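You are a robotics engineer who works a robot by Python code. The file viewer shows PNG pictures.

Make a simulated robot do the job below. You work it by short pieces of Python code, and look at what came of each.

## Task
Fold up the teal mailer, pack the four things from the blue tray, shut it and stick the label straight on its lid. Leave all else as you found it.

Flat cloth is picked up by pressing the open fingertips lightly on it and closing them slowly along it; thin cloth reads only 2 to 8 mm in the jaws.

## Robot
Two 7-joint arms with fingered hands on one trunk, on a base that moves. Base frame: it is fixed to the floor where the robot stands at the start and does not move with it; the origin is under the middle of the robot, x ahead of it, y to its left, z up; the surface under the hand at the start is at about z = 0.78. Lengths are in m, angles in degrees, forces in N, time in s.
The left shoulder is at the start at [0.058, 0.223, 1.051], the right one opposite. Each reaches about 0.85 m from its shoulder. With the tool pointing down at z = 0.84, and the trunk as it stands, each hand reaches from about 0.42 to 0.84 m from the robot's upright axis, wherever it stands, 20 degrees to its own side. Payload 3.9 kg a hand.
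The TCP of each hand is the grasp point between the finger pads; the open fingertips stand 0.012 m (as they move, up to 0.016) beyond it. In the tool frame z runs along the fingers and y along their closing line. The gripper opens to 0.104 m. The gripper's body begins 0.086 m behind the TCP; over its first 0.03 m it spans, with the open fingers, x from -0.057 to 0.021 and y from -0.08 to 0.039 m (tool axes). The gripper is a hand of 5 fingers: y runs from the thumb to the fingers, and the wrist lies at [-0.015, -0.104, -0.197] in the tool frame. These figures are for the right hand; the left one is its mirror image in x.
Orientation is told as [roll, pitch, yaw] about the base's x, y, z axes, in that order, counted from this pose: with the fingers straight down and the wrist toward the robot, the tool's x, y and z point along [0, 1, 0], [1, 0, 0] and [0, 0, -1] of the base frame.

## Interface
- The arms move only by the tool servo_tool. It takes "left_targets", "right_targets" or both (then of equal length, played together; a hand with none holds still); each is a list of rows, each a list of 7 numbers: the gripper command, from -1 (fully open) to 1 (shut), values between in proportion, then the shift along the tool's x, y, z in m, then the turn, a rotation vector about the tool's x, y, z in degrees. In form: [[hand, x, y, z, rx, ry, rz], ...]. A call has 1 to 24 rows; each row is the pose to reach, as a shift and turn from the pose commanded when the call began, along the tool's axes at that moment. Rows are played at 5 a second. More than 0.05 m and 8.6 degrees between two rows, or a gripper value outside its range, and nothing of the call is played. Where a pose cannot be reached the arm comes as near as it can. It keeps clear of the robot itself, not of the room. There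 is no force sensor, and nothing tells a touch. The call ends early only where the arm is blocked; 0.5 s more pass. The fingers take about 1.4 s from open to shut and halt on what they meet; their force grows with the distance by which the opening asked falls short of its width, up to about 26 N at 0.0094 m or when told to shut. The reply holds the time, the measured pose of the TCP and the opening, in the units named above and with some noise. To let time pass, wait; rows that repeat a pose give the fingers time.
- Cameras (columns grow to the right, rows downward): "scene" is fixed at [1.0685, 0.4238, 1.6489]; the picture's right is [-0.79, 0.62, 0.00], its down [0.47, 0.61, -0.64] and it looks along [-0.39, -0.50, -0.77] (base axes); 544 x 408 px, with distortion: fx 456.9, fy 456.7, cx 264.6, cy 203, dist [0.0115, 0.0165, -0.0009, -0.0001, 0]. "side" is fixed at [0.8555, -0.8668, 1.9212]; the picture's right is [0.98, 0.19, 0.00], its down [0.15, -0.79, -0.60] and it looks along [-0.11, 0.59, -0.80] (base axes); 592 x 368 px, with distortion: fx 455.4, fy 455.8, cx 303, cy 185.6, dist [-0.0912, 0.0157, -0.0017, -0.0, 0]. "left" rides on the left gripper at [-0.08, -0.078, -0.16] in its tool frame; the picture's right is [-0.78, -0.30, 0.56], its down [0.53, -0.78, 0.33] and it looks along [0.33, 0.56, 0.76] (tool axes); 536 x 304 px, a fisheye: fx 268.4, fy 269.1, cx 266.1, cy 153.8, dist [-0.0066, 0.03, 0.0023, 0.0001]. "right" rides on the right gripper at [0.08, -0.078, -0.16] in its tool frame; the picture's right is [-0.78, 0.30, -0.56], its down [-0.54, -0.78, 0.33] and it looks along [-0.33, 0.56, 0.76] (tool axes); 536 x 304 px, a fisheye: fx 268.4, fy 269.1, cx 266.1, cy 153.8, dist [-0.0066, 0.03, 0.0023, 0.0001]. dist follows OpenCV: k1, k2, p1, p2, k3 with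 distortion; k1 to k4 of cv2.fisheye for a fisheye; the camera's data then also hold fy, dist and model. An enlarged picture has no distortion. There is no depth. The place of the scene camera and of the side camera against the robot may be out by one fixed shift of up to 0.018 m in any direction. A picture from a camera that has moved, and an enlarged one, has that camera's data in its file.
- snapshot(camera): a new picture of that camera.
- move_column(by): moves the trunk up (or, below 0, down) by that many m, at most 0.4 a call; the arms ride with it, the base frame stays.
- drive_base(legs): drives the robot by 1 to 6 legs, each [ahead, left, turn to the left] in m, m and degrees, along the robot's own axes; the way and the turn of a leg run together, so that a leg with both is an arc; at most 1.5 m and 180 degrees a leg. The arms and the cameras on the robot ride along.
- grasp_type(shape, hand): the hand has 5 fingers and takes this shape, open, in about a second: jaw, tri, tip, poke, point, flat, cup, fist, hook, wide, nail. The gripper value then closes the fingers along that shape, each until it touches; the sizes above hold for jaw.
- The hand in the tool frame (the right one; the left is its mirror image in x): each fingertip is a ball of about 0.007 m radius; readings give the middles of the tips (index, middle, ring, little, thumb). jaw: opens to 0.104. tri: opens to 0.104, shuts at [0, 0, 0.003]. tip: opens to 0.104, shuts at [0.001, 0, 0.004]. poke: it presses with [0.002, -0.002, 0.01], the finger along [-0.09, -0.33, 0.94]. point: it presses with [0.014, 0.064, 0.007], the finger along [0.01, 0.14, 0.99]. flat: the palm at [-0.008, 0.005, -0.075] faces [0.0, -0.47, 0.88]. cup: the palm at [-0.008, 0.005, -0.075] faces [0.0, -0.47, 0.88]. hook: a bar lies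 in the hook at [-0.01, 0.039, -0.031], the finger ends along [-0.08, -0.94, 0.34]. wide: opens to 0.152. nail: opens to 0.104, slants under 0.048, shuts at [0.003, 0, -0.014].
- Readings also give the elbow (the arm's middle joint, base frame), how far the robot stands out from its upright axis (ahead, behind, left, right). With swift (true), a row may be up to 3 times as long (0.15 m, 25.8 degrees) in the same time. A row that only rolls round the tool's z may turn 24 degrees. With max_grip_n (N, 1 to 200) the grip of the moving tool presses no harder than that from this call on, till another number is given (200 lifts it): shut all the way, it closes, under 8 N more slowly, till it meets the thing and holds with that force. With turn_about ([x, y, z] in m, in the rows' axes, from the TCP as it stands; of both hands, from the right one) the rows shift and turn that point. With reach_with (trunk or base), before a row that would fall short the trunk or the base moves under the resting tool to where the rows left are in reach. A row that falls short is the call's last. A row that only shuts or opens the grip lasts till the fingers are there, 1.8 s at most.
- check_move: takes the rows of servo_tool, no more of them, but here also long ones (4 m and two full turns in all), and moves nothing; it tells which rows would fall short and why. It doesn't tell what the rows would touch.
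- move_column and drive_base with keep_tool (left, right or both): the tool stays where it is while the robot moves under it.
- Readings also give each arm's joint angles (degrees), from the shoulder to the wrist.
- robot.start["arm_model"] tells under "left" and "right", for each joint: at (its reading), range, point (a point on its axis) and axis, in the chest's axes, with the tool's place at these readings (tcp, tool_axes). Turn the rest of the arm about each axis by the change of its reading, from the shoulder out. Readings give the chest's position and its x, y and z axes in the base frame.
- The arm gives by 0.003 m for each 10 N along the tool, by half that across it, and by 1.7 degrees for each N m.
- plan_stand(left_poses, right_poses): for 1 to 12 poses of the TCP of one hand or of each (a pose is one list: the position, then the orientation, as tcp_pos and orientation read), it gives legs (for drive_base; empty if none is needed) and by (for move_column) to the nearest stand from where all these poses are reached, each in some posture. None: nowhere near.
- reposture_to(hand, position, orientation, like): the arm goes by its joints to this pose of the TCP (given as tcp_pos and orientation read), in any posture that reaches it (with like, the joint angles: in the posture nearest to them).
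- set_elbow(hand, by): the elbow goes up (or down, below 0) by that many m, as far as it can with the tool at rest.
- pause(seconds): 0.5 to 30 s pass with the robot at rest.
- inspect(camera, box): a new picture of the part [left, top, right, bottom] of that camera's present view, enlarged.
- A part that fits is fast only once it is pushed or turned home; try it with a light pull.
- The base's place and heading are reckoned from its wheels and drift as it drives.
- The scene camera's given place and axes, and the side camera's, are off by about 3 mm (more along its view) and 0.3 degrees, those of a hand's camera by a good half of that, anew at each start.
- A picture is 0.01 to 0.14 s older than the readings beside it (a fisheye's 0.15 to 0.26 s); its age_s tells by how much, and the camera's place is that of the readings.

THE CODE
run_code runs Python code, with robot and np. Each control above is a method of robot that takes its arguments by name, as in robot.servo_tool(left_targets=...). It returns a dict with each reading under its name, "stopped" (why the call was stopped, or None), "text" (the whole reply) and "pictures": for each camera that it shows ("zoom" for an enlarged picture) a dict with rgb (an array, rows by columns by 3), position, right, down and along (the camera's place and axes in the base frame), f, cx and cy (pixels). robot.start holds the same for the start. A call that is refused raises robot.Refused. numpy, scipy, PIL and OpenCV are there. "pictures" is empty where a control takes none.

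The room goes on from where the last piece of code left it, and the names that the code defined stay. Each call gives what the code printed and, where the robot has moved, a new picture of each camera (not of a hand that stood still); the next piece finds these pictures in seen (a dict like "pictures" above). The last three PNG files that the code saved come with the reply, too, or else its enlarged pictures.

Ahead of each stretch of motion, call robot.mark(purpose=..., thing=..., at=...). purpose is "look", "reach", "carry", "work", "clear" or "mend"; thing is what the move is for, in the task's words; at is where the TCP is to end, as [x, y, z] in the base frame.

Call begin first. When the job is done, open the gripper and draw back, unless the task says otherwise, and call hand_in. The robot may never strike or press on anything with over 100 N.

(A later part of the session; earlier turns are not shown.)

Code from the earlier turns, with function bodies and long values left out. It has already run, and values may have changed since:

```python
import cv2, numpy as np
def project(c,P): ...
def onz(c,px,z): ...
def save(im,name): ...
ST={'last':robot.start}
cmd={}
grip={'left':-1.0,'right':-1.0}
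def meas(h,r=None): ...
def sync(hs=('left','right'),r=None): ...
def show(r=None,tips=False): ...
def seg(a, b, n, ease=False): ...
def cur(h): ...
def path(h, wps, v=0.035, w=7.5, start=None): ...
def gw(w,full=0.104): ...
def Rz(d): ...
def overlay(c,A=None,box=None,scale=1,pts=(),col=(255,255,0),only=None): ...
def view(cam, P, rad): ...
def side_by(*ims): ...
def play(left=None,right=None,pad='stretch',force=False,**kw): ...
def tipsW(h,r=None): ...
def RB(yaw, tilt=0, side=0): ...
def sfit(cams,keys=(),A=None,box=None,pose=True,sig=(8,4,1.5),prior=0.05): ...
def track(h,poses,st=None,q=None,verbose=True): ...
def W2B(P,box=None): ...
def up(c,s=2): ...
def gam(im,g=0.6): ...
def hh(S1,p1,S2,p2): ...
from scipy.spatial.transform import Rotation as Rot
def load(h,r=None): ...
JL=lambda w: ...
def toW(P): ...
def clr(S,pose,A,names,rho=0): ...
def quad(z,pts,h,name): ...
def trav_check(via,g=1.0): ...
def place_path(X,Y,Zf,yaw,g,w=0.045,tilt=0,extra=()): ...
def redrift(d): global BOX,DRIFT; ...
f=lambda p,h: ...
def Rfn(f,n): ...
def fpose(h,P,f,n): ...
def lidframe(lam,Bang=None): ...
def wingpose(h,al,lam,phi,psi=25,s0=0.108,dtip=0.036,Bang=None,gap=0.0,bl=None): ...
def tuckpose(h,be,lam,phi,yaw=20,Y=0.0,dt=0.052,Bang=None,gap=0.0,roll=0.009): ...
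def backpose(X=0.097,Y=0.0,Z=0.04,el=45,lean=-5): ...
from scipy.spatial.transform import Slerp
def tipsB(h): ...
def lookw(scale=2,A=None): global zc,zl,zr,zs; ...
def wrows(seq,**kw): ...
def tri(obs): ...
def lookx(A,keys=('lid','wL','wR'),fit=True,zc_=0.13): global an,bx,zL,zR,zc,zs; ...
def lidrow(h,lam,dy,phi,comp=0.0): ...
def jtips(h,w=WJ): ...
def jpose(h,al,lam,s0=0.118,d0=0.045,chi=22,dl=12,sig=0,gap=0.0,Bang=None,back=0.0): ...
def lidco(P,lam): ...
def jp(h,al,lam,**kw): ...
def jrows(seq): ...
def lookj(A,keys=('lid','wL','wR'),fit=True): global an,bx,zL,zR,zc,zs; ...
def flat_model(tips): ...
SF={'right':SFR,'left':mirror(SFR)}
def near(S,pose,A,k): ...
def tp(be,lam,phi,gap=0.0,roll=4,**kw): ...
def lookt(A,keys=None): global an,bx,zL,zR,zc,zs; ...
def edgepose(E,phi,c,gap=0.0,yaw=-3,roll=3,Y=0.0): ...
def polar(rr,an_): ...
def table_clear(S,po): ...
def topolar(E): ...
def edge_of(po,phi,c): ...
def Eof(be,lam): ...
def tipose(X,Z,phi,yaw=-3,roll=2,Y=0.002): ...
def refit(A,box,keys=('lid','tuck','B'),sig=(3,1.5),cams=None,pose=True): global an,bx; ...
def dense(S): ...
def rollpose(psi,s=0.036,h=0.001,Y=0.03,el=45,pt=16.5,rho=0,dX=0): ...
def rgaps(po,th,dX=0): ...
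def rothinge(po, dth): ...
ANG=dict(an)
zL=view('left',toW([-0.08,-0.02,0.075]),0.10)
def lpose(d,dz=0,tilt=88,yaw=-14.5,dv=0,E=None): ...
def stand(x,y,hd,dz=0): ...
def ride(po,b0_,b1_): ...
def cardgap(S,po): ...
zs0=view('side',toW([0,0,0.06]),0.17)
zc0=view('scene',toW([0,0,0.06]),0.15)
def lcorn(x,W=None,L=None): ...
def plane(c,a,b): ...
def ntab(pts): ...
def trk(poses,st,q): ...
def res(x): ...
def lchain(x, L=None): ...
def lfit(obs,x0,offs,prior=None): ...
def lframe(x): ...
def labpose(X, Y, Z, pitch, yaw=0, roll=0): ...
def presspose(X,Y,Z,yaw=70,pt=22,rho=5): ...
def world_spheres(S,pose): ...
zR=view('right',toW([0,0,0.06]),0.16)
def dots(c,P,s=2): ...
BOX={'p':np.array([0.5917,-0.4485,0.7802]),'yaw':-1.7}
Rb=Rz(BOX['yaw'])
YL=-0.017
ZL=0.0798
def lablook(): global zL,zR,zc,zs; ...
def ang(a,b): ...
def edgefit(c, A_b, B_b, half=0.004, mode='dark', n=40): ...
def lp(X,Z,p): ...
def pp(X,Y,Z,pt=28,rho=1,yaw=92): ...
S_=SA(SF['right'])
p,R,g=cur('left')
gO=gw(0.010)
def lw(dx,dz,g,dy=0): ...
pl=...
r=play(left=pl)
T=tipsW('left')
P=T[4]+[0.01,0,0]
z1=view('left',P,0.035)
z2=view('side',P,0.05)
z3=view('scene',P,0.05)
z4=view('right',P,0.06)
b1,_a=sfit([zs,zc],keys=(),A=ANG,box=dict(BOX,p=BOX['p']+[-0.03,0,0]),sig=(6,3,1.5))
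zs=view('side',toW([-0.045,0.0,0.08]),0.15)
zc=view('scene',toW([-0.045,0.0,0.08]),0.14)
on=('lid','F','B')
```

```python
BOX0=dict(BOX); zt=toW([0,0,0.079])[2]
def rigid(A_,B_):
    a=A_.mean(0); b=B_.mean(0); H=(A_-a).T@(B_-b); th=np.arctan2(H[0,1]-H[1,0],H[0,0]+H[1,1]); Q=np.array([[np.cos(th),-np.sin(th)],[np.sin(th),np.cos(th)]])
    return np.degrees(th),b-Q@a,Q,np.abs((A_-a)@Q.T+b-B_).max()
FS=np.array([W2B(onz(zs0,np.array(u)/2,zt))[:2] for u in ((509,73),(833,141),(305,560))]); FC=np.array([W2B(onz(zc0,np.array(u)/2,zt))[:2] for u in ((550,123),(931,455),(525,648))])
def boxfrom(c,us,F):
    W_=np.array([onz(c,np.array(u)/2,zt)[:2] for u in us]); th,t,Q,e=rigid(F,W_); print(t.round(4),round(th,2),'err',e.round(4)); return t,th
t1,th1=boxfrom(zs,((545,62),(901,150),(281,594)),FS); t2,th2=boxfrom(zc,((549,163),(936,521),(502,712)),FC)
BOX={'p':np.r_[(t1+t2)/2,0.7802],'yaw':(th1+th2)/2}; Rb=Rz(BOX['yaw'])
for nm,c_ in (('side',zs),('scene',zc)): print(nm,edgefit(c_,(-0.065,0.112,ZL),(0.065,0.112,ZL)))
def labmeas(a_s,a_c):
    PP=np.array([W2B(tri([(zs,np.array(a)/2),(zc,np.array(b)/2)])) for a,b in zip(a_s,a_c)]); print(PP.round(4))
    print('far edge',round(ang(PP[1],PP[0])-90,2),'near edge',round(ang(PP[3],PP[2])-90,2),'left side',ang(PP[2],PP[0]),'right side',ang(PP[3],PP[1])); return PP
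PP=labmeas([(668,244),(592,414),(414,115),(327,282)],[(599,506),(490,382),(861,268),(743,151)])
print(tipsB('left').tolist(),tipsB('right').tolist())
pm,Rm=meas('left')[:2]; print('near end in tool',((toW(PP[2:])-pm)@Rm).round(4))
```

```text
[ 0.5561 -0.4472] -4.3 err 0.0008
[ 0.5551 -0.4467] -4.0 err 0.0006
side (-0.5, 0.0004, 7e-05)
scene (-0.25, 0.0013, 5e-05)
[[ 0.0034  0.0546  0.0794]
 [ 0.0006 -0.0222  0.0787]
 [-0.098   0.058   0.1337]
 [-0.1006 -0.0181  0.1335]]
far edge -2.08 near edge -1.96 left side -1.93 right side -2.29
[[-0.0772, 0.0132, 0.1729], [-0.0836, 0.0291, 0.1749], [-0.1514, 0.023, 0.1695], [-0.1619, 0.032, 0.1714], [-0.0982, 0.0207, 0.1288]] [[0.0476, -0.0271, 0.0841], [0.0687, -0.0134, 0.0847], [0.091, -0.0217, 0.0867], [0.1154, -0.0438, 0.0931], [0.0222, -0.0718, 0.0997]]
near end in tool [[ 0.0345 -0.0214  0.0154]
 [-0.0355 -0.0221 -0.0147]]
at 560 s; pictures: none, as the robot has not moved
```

```python
sync(['left']); TT=np.array(ST['last']['left_fingertips'][4]); p,R,g=cur('left'); Tw=p+R@TT; print(TT,W2B(Tw),g)
R1=RB(-2,70); sl=Slerp([0,1],Rot.from_matrix([R,R1]))
plL=[]
for t,dx,dz in ((0.1,0.003,0),(0.3,0.008,-0.0005),(0.53,0.014,-0.001),(0.77,0.02,-0.0015),(1,0.026,-0.002)):
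    Rt=sl(t).as_matrix(); plL.append((Tw+Rb@np.array([dx,-0.035*dx,dz])-Rt@TT,Rt,g))
print(np.degrees(Rot.from_matrix(R1@R.T).magnitude()),[clr(JL(0.034),q,ANG,('lid','F')) for q in plL[-1:]],table_clear(JL(0.034),plL[-1]))
pr,Rr,_=cur('right'); RW0=presspose(0.045,-0.10,0.122,yaw=92,pt=25,rho=2)
plR=[(pr+[0,0,0.008],Rr,-1.0),(pr+[0,-0.002,0.02],Rr,-1.0)]; plR+=seg(plR[-1],RW0,3)
print([hh(JL(0.034),a,SF['right'],b) for a,b in zip(plL,plR)]); track('left',plL[-1:])
robot.mark(purpose='mend',thing='label',at=[float(x) for x in plL[-1][0]])
r=play(left=plL,right=plR); show(r); print(tipsB('left').tolist())
def look2(P=(-0.025,0.0,0.09),rad=0.12):
    global zs,zc,zL,zR
    zs=view('side',toW(P),rad); zc=view('scene',toW(P),rad); T=tipsW('left'); zL=view('left',T[4]+[0.02,0,0],0.06); zR=view('right',toW([-0.03,0,0.095]),0.07)
    save(up(zs,2),'a.png'); save(up(zc,2),'b.png'); save(gam(side_by(up(zL,1),up(zR,1)),0.6),'c.png')
look2()
```

```text
[-0.0009 -0.0259  0.0031] [-0.0982  0.0207  0.1288] 0.3846153846153846
23.392271459640174 [{'lid': 39, 'F': 38, 'tab': 75}] 114
[133, 125, 126, 128, 137]
  e 0.000 0.0 [ 38.  23. -87. 116. 110.  71. -89.] elb [ 0.2  -0.09  0.89] wr [ 0.27 -0.38  0.9 ] card 0.253
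t 562.2 stopped None base [0.0609, -0.4574, 11.4] chest [0.0517, -0.4611, 1.1477]
  left [ 0.4897 -0.424   0.9288] [-1.2, -69.7, -5.2] w 0.0343 d(mm) [-1.3 -2.3 -0.9] da 0.5 q [ 38  23 -87 116 110  72 -88] elb [ 0.2  -0.09  0.9 ]
  right [ 0.5754 -0.6459  0.8561] [1.9, -14.7, 86.3] w 0.0 d(mm) [-0.6 -0.2  0. ] da 0.2 q [ 39  57 -33  87 110 -73 -66] elb [ 0.3  -0.91  1.  ]
[[-0.0556, 0.0086, 0.1712], [-0.0555, 0.0259, 0.1707], [-0.1207, 0.0451, 0.1645], [-0.127, 0.0576, 0.1648], [-0.0738, 0.0174, 0.1246]]
at 562 s; pictures: scene, right, left, side, a.png, b.png, c.png
```

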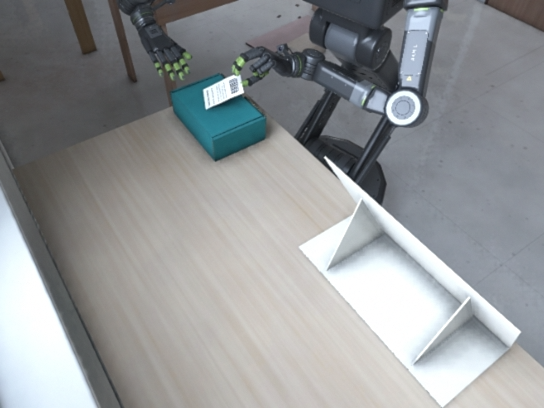

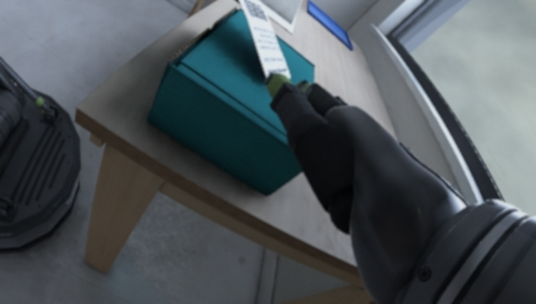

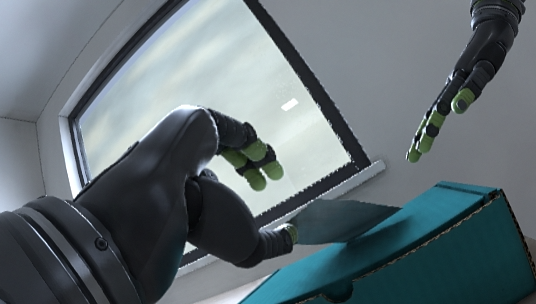

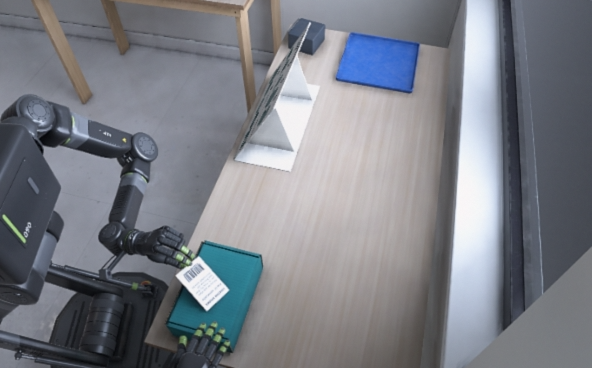

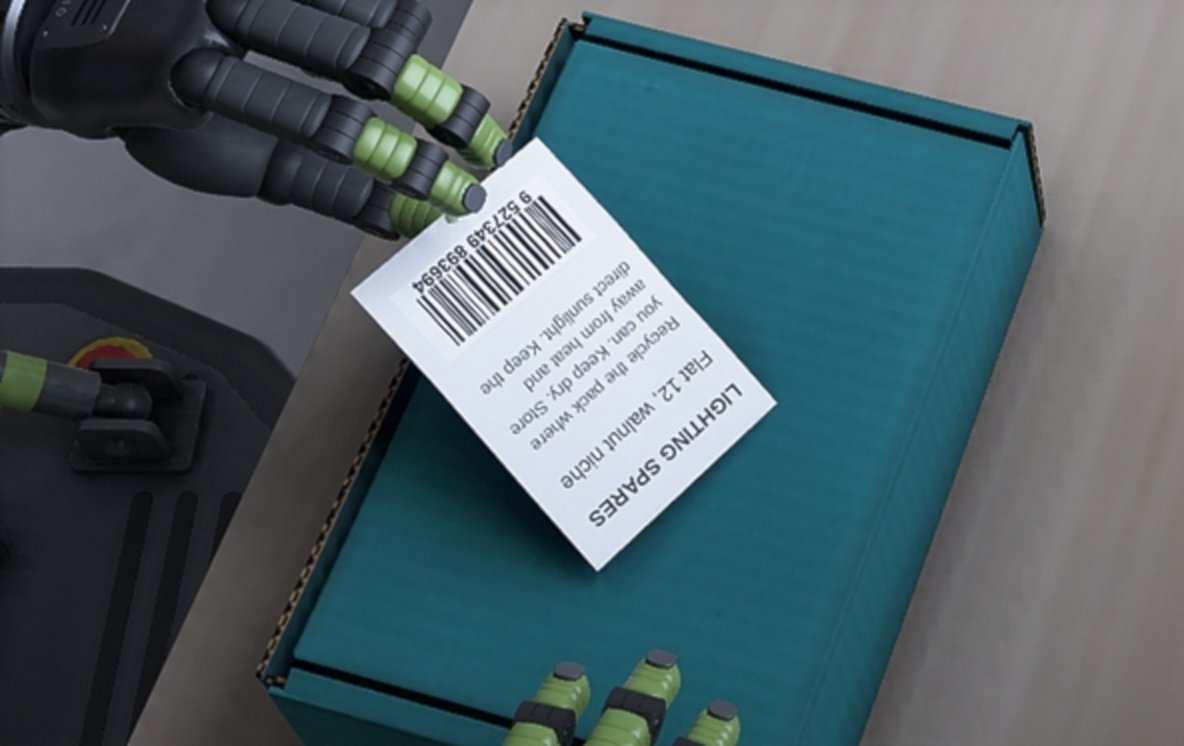

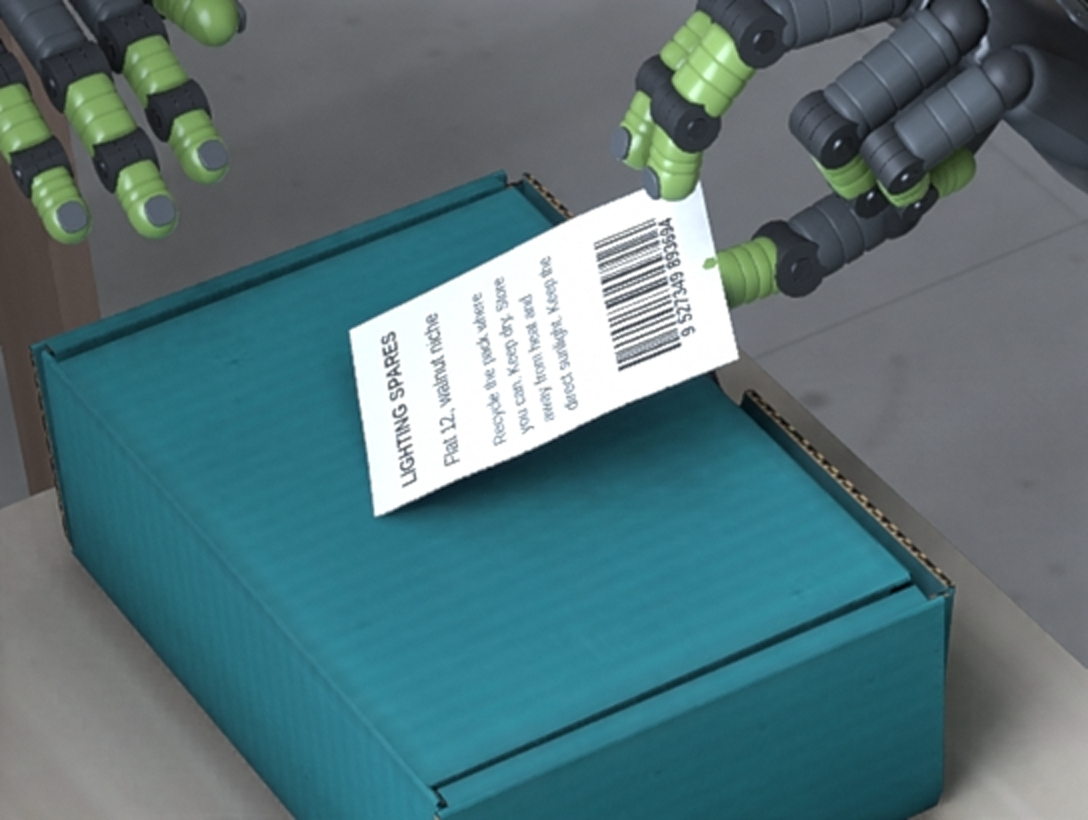

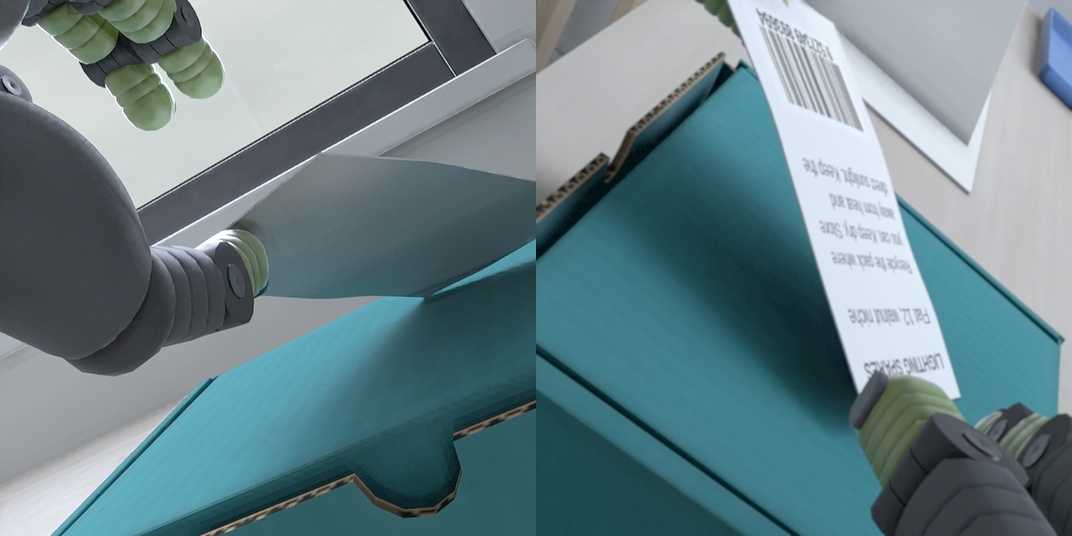

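```python
pm,Rm=meas('left')[:2]
obs=[(zs,'zs',3,0,(777,403),1),(zs,'zs',3,1,(598,571),1),(zs,'zs',0,0,(537,137),1),(zs,'zs',0,1,(350,292),1),
     (zc,'zc',3,0,(375,517),1),(zc,'zc',3,1,(349,329),1),(zc,'zc',0,0,(739,356),1)]
x0=[*toW([-0.073,0.017,0.13]),-28,22,0,8,0]
xl=lfit(obs,x0,{}); C=lchain(xl); print(np.round([[W2B(p) for p in s_] for s_ in C],4).tolist())
def drawchain(c,C,s=2,gm=0.8):
    im=np.ascontiguousarray(up(c,s)).copy(); P=np.vstack([C[:,0],C[::-1,1],C[:1,0]])
    uv=np.array([(np.array(project(c,p))+0.5)*s-0.5 for p in P]); cv2.polylines(im,[np.round(uv*8).astype(np.int32)],False,(255,0,0),1,cv2.LINE_AA,3)
    for u in uv: cv2.circle(im,(int(round(u[0])),int(round(u[1]))),3,(255,0,0),-1)
    return gam(im,gm)
save(drawchain(zc,C),'a.png'); save(drawchain(zL,C,2,0.6),'b.png'); save(drawchain(zR,C),'c.png')
```

```text
[  0.4831  -0.4234   0.9067 -31.2593  22.9639  -7.4312   1.2548  -0.5468] rms 0.49
[[[-0.0587, 0.0524, 0.1247], [-0.0894, -0.0159, 0.1337]], [[-0.0274, 0.0364, 0.1099], [-0.0581, -0.0319, 0.1188]], [[0.0036, 0.0205, 0.0942], [-0.0272, -0.0479, 0.1032]], [[0.0347, 0.0045, 0.0789], [0.0039, -0.0639, 0.0879]]]
at 562 s; pictures: a.png, b.png, c.png
```

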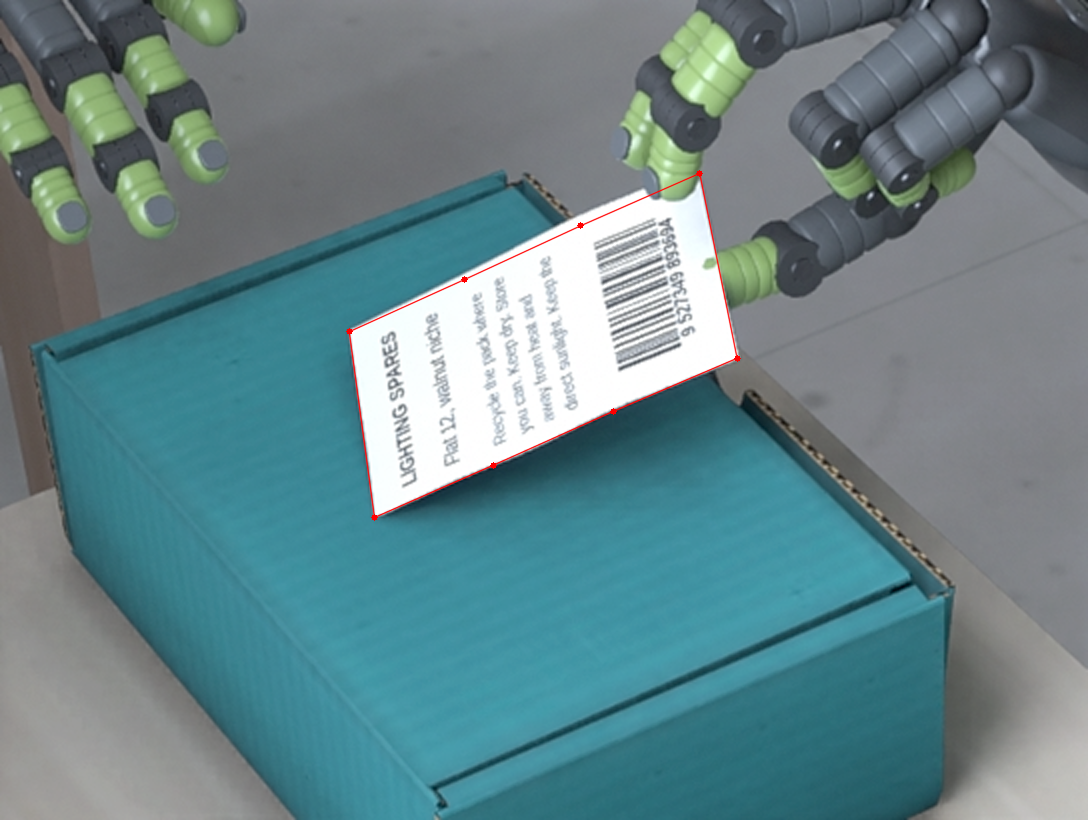

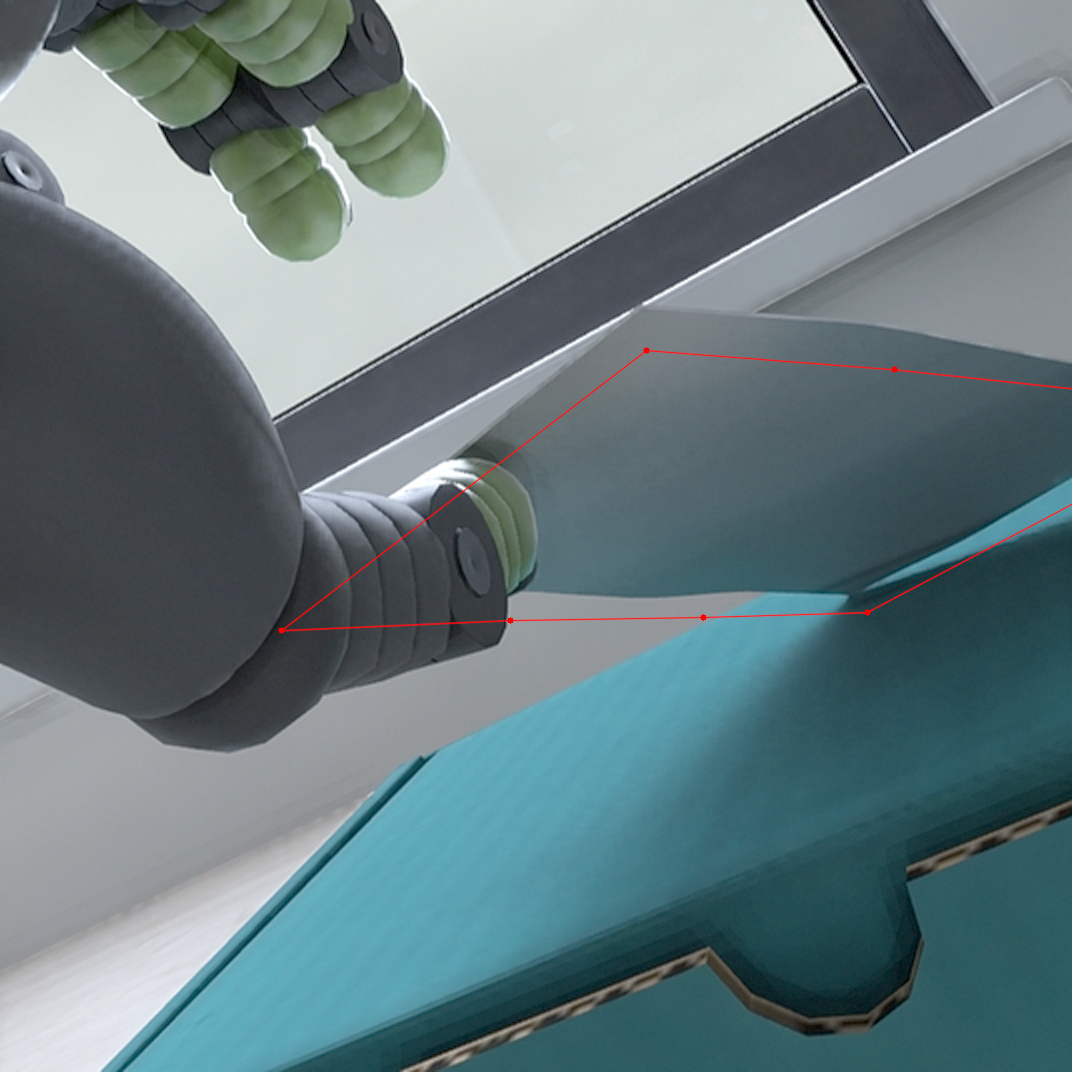

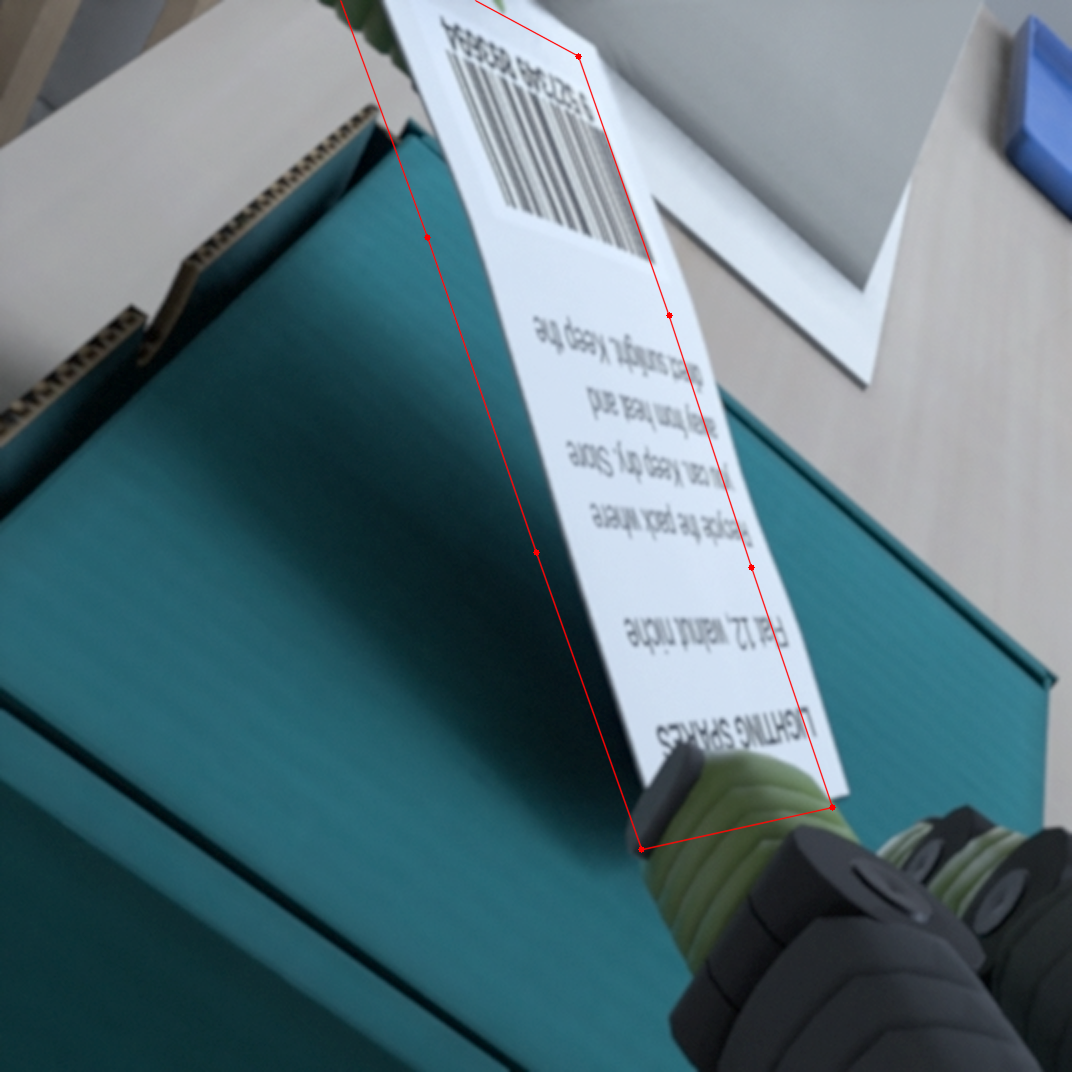

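```python
xl2=xl.copy(); xl2[4]=20.5; E_,Q_=lframe(xl2); LFT=(Rm.T@(E_-pm),Rm.T@Q_)
Qp=Rz(-BOX['yaw'])@R@LFT[1]; print('check with the pose before',Rot.from_matrix(Qp).as_euler('ZYX',degrees=True).round(1))
sync(['left']); gH=grip['left']
def lp(X,Z,p,Y=YL,yaw=0,roll=0): return labpose(X,Y,Z,p,yaw=yaw,roll=roll)[:2]+(gH,)
pl=path('left',[lp(-0.047,0.130,21)+(0.012,)],w=5.5)
fin=lp(-0.0505,0.1015,33)
def thumbB(q): return W2B(q[0]+q[1]@TT).round(4)
print(len(pl),thumbB(pl[-1]),thumbB(fin),clr(JL(0.034),fin,ANG,('lid','F')),table_clear(JL(0.034),pl[-1]),[hh(JL(0.034),a,SF['right'],cmd['right']) for a in pl]); track('left',[pl[-1],fin])
robot.mark(purpose='mend',thing='label',at=[float(x) for x in pl[-1][0]])
r=play(left=pl); show(r); print(tipsB('left').tolist()); lablook()
```

```text
check with the pose before [-1.7 22.5  1.1]
5 [-0.0461 -0.0173  0.1266] [-0.0503 -0.0173  0.098 ] {'lid': 11, 'F': 13, 'tab': 84} 94 [128, 120, 112, 104, 96]
  e 0.000 0.0 [  35.   -0.  -84.   95.  102.   90. -105.] elb [ 0.22 -0.22  0.87] wr [ 0.3  -0.51  0.89] card 0.301
  e 0.000 0.0 [  33.   -1.  -81.   98.  112.   89. -112.] elb [ 0.21 -0.22  0.86] wr [ 0.3  -0.51  0.91] card 0.308
t 563.8 stopped None base [0.0609, -0.4575, 11.4] chest [0.0514, -0.4624, 1.1486]
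  left [ 0.5128 -0.4587  0.9293] [19.4, -71.2, 0.1] w 0.035 d(mm) [-0.9  2.3 -0.4] da 0.3 q [  35    0  -84   96  102   90 -105] elb [ 0.22 -0.22  0.87]
  right [ 0.5754 -0.6457  0.8562] [1.9, -14.7, 86.3] w 0.0 d(mm) [-0.6  0.   0.1] da 0.2 q [ 39  57 -33  87 110 -72 -66] elb [ 0.31 -0.91  1.  ]
[[-0.0271, -0.021, 0.171], [-0.0342, -0.0053, 0.1725], [-0.1015, -0.0143, 0.1654], [-0.1125, -0.0057, 0.1668], [-0.0475, -0.0148, 0.1249]]
at 564 s; pictures: scene, left, side, a.png, b.png, c.png
```

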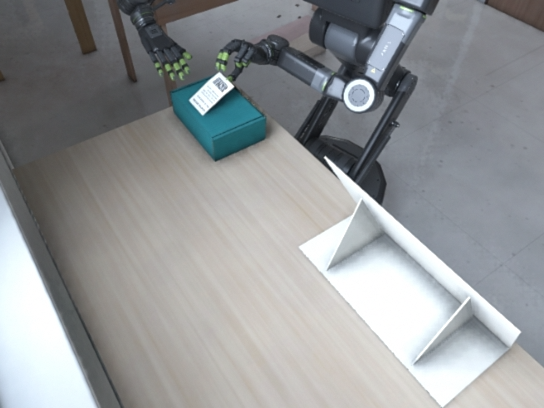

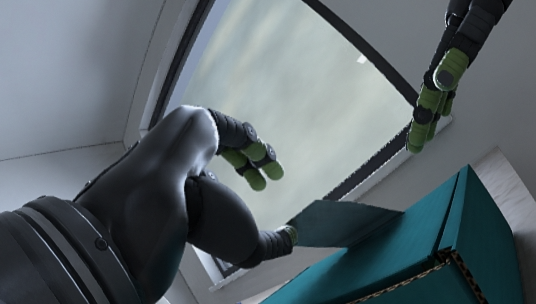

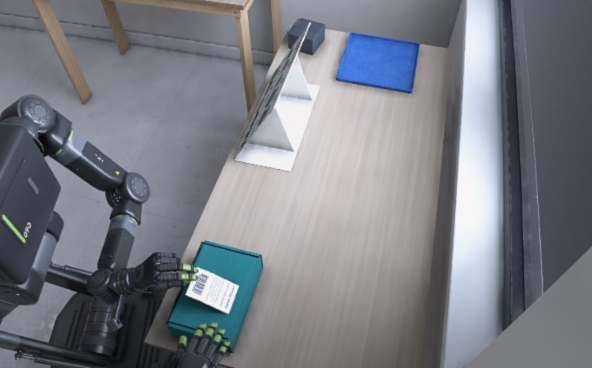

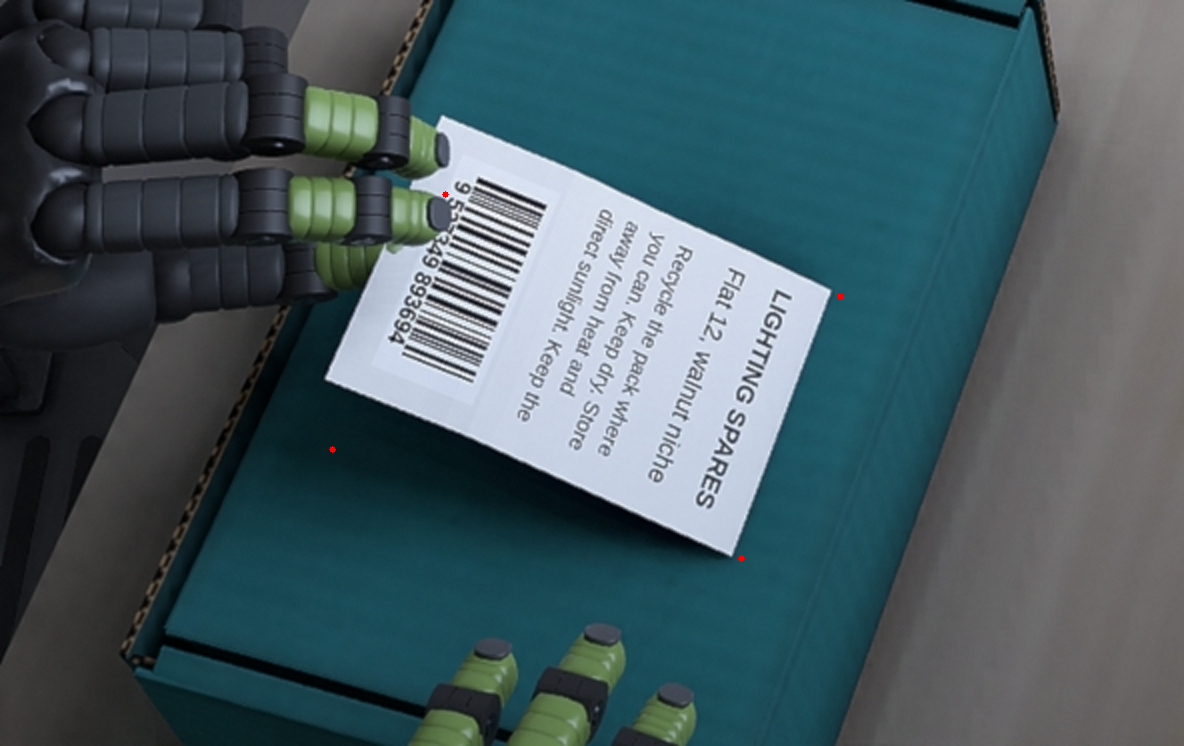

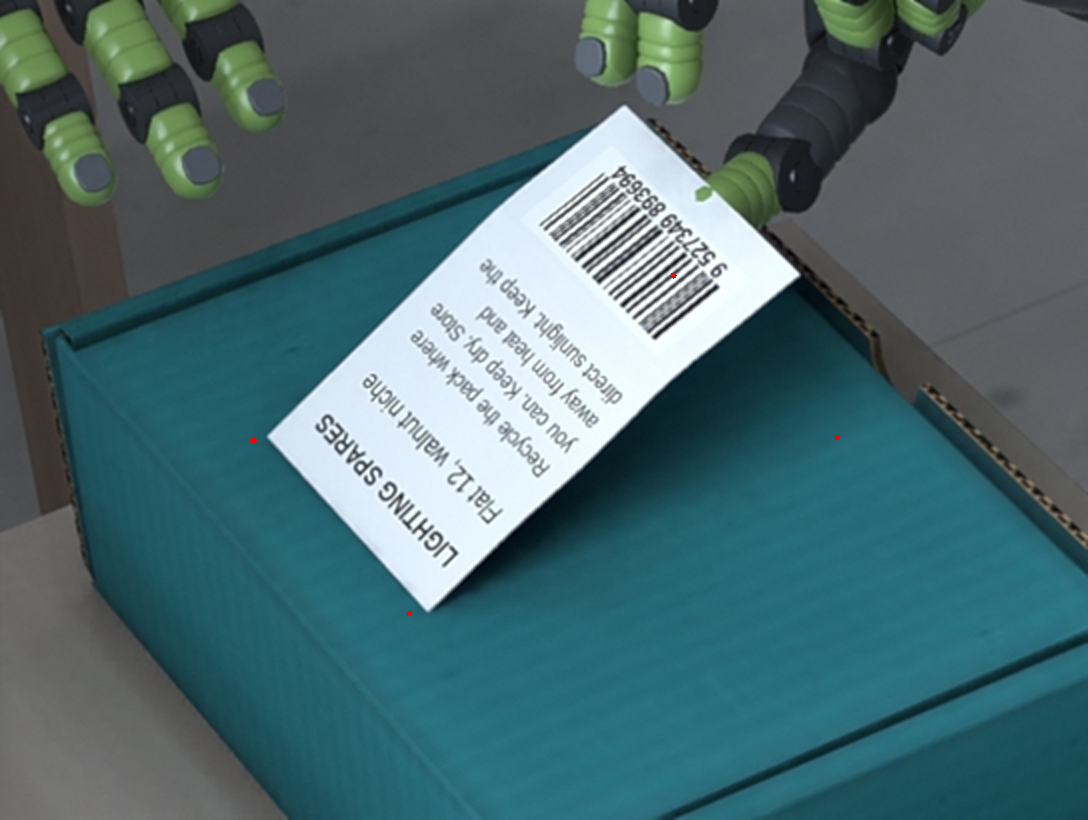

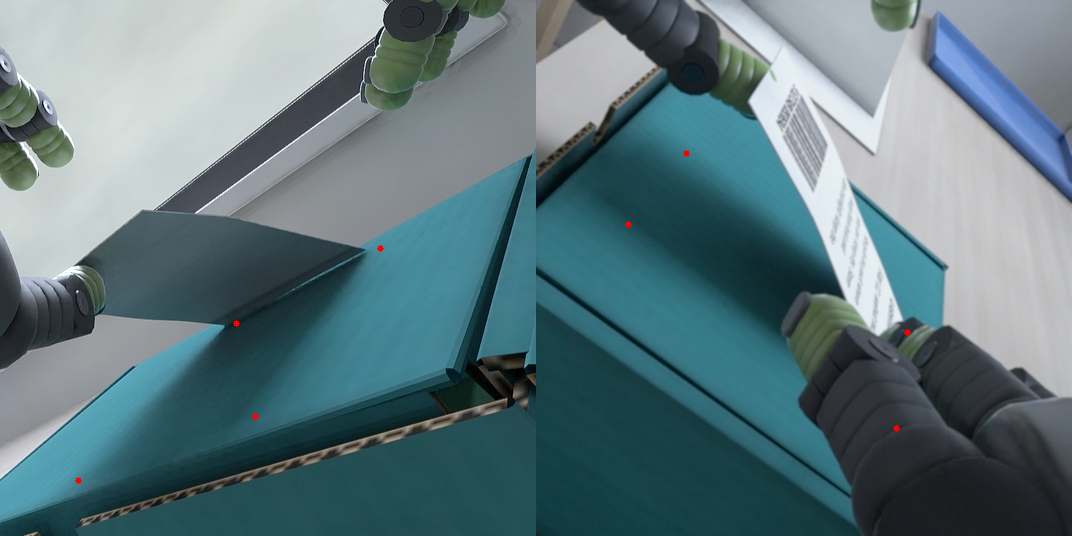

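```python
PP=labmeas([(832,291),(733,556),(441,115),(325,380)],[(429,611),(267,436),(801,276),(625,104)])
Z1=view('side',toW([0,0,0.06]),0.17); Z2=view('scene',toW([0,0,0.06]),0.15)
print(edgefit(Z1,(-0.065,0.112,ZL),(0.065,0.112,ZL)),edgefit(Z2,(-0.065,0.112,ZL),(0.065,0.112,ZL)))
save(up(Z1,1),'a.png')
```

```text
[[ 0.0544  0.022   0.0788]
 [ 0.0552 -0.0545  0.0793]
 [-0.0486  0.0222  0.1291]
 [-0.0472 -0.055   0.1311]]
far edge 0.57 near edge 0.98 left side -0.07 right side 0.28
(-0.53, 0.0004, 0.00012) (-0.18, 0.0013, 6e-05)
at 564 s; pictures: a.png
```

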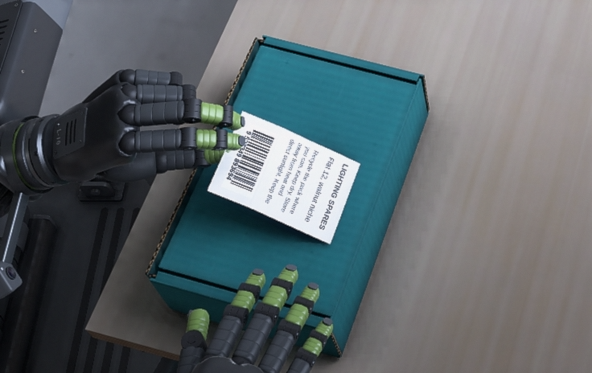

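```python
plL=[lp(X,Z,p,yaw=-0.9*k,roll=1.0*k) for X,Z,p,k in ((-0.0475,0.124,23.5,0.6),(-0.0483,0.117,26,1),(-0.049,0.110,29,1),(-0.0494,0.104,31.5,1),(-0.0495,0.1005,33,1))]
robot.mark(purpose='mend',thing='label',at=[float(x) for x in plL[-1][0]])
r=play(left=plL); show(r); print(tipsB('left').tolist()); lablook()
for X in (0.012,0.018):
    q=pp(X,-0.017,0.068,rho=-1); print(X,hh(JL(0.034),cmd['left'],SF['right'],q),np.round([W2B(x) for x in q[0]+S_[[3,7,11,15,19,16],:3]@q[1].T],3).tolist())
```

```text
t 565.3 stopped None base [0.0609, -0.4575, 11.4] chest [0.0525, -0.4628, 1.1477]
  left [ 0.5155 -0.4609  0.8989] [22.8, -59.2, -4.7] w 0.0344 d(mm) [-0.1  0.8  0.5] da 0.2 q [  34    1  -82   99  113   88 -112] elb [ 0.21 -0.22  0.86]
  right [ 0.5755 -0.646   0.8561] [1.9, -14.7, 86.3] w 0.0 d(mm) [-0.5 -0.3  0. ] da 0.2 q [ 39  57 -33  87 110 -72 -66] elb [ 0.31 -0.91  1.  ]
[[-0.0207, -0.0238, 0.137], [-0.0269, -0.0079, 0.1402], [-0.0945, -0.0149, 0.1472], [-0.1046, -0.0061, 0.1509], [-0.0504, -0.0159, 0.0977]]
0.012 31 [[-0.01, -0.026, 0.074], [0.012, -0.017, 0.068], [0.033, -0.024, 0.072], [0.056, -0.049, 0.076], [-0.038, -0.072, 0.086], [-0.0, -0.164, 0.118]]
0.018 36 [[-0.004, -0.026, 0.074], [0.018, -0.017, 0.068], [0.039, -0.024, 0.072], [0.062, -0.049, 0.076], [-0.032, -0.072, 0.086], [0.006, -0.164, 0.118]]
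at 565 s; pictures: scene, left, side, a.png, b.png, c.png
```

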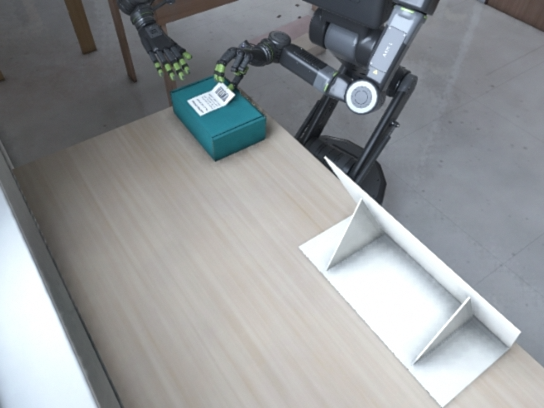

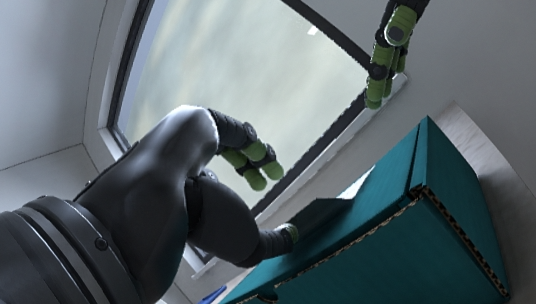

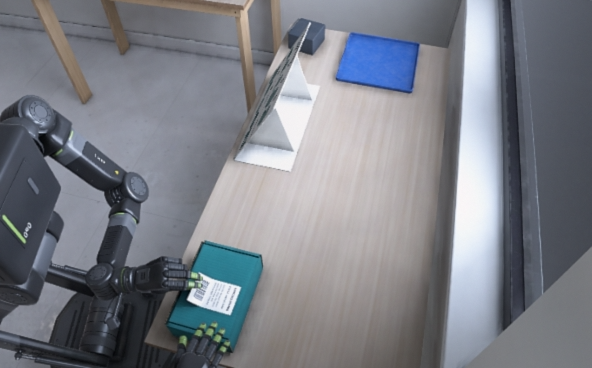

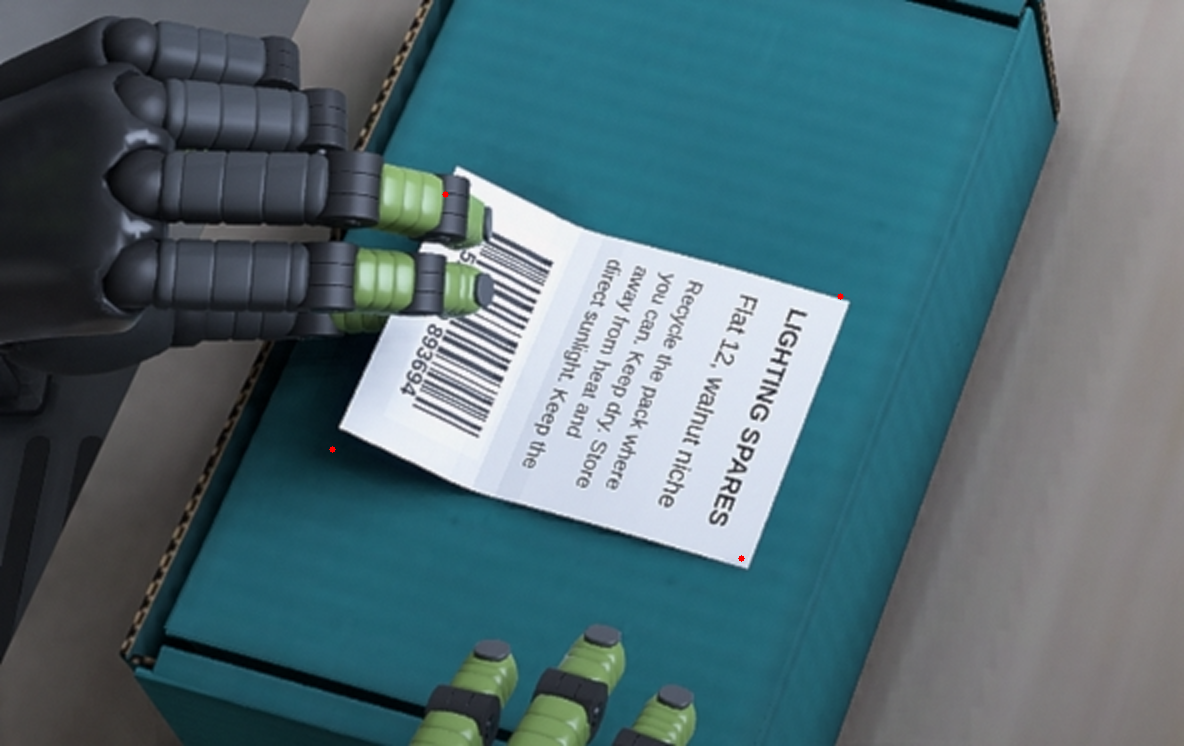

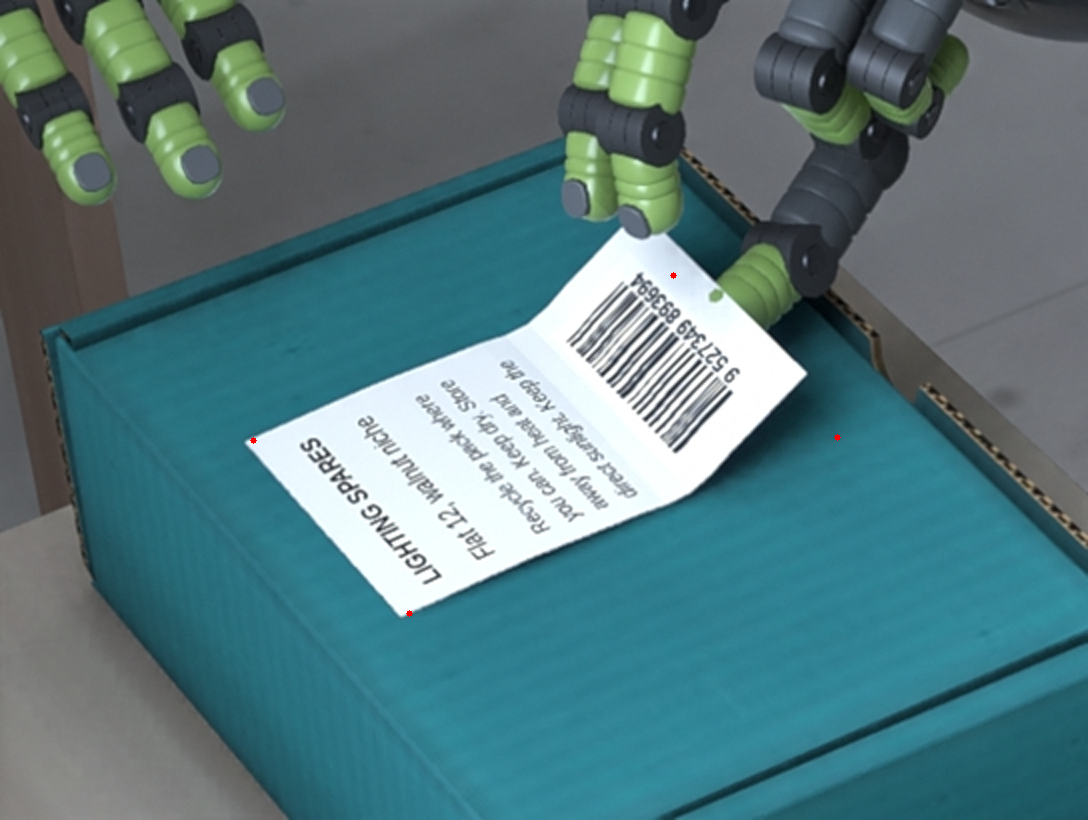

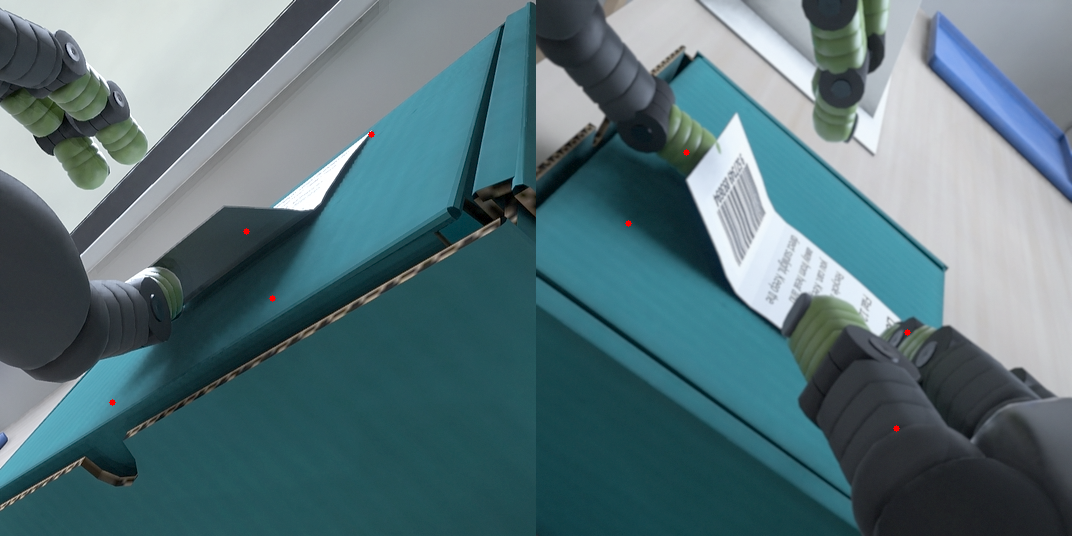

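```python
PP=labmeas([(849,301),(748,569),(456,166),(339,429)],[(402,617),(245,440),(807,373),(640,214)])
pl=[pp(0.036,-0.075,0.118,26,1),pp(0.025,-0.046,0.110,27,0),pp(0.018,-0.022,0.100,28,-1),pp(0.016,-0.015,0.091,28,-1),pp(0.016,-0.015,0.084,28,-1),pp(0.016,-0.016,0.078,28,-1),pp(0.016,-0.017,0.073,28,-1),pp(0.016,-0.018,0.068,28,-1)]
print([hh(JL(0.034),cmd['left'],SF['right'],q) for q in pl])
robot.mark(purpose='work',thing='label',at=[float(x) for x in pl[-1][0]])
r=play(right=pl); show(r); print(tipsB('right').tolist(),tipsB('left').tolist()); load('right'); lablook()
```

```text
[[ 0.0602  0.0204  0.0788]
 [ 0.06   -0.0566  0.0789]
 [-0.0493  0.0209  0.101 ]
 [-0.0496 -0.0558  0.0993]]
far edge -0.13 near edge -0.22 left side -0.23 right side -0.41
[58, 32, 23, 28, 29, 30, 32, 35]
t 567.5 stopped None base [0.061, -0.4575, 11.4] chest [0.0516, -0.4622, 1.1479]
  left [ 0.5155 -0.4609  0.8987] [22.9, -59.4, -4.8] w 0.034 d(mm) [-0.1  0.8  0.3] da 0.4 q [  34    1  -82   99  112   88 -112] elb [ 0.21 -0.21  0.86]
  right [ 0.5568 -0.5614  0.8118] [-1.3, -13.6, 88.5] w 0.0 d(mm) [-0.3  3.   5.2] da 2.0 q [ 37  49 -38  93  98 -63 -60] elb [ 0.31 -0.88  0.97]
[[-0.0078, -0.0261, 0.0831], [0.016, -0.0119, 0.0836], [0.0377, -0.022, 0.0833], [0.0605, -0.0476, 0.0885], [-0.0338, -0.0722, 0.0921]] [[-0.0208, -0.0238, 0.1369], [-0.027, -0.0079, 0.1401], [-0.0946, -0.0149, 0.1468], [-0.1047, -0.0061, 0.1505], [-0.0514, -0.0155, 0.0957]]
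right F(box) [-3.6 22.9 19.9] rot dev(box) [ 1.98 -0.3  -0.09] M [ 1.16 -0.18 -0.05] tcp box [ 0.0095 -0.1141  0.0343]
at 567 s; pictures: scene, right, side, a.png, b.png, c.png
```

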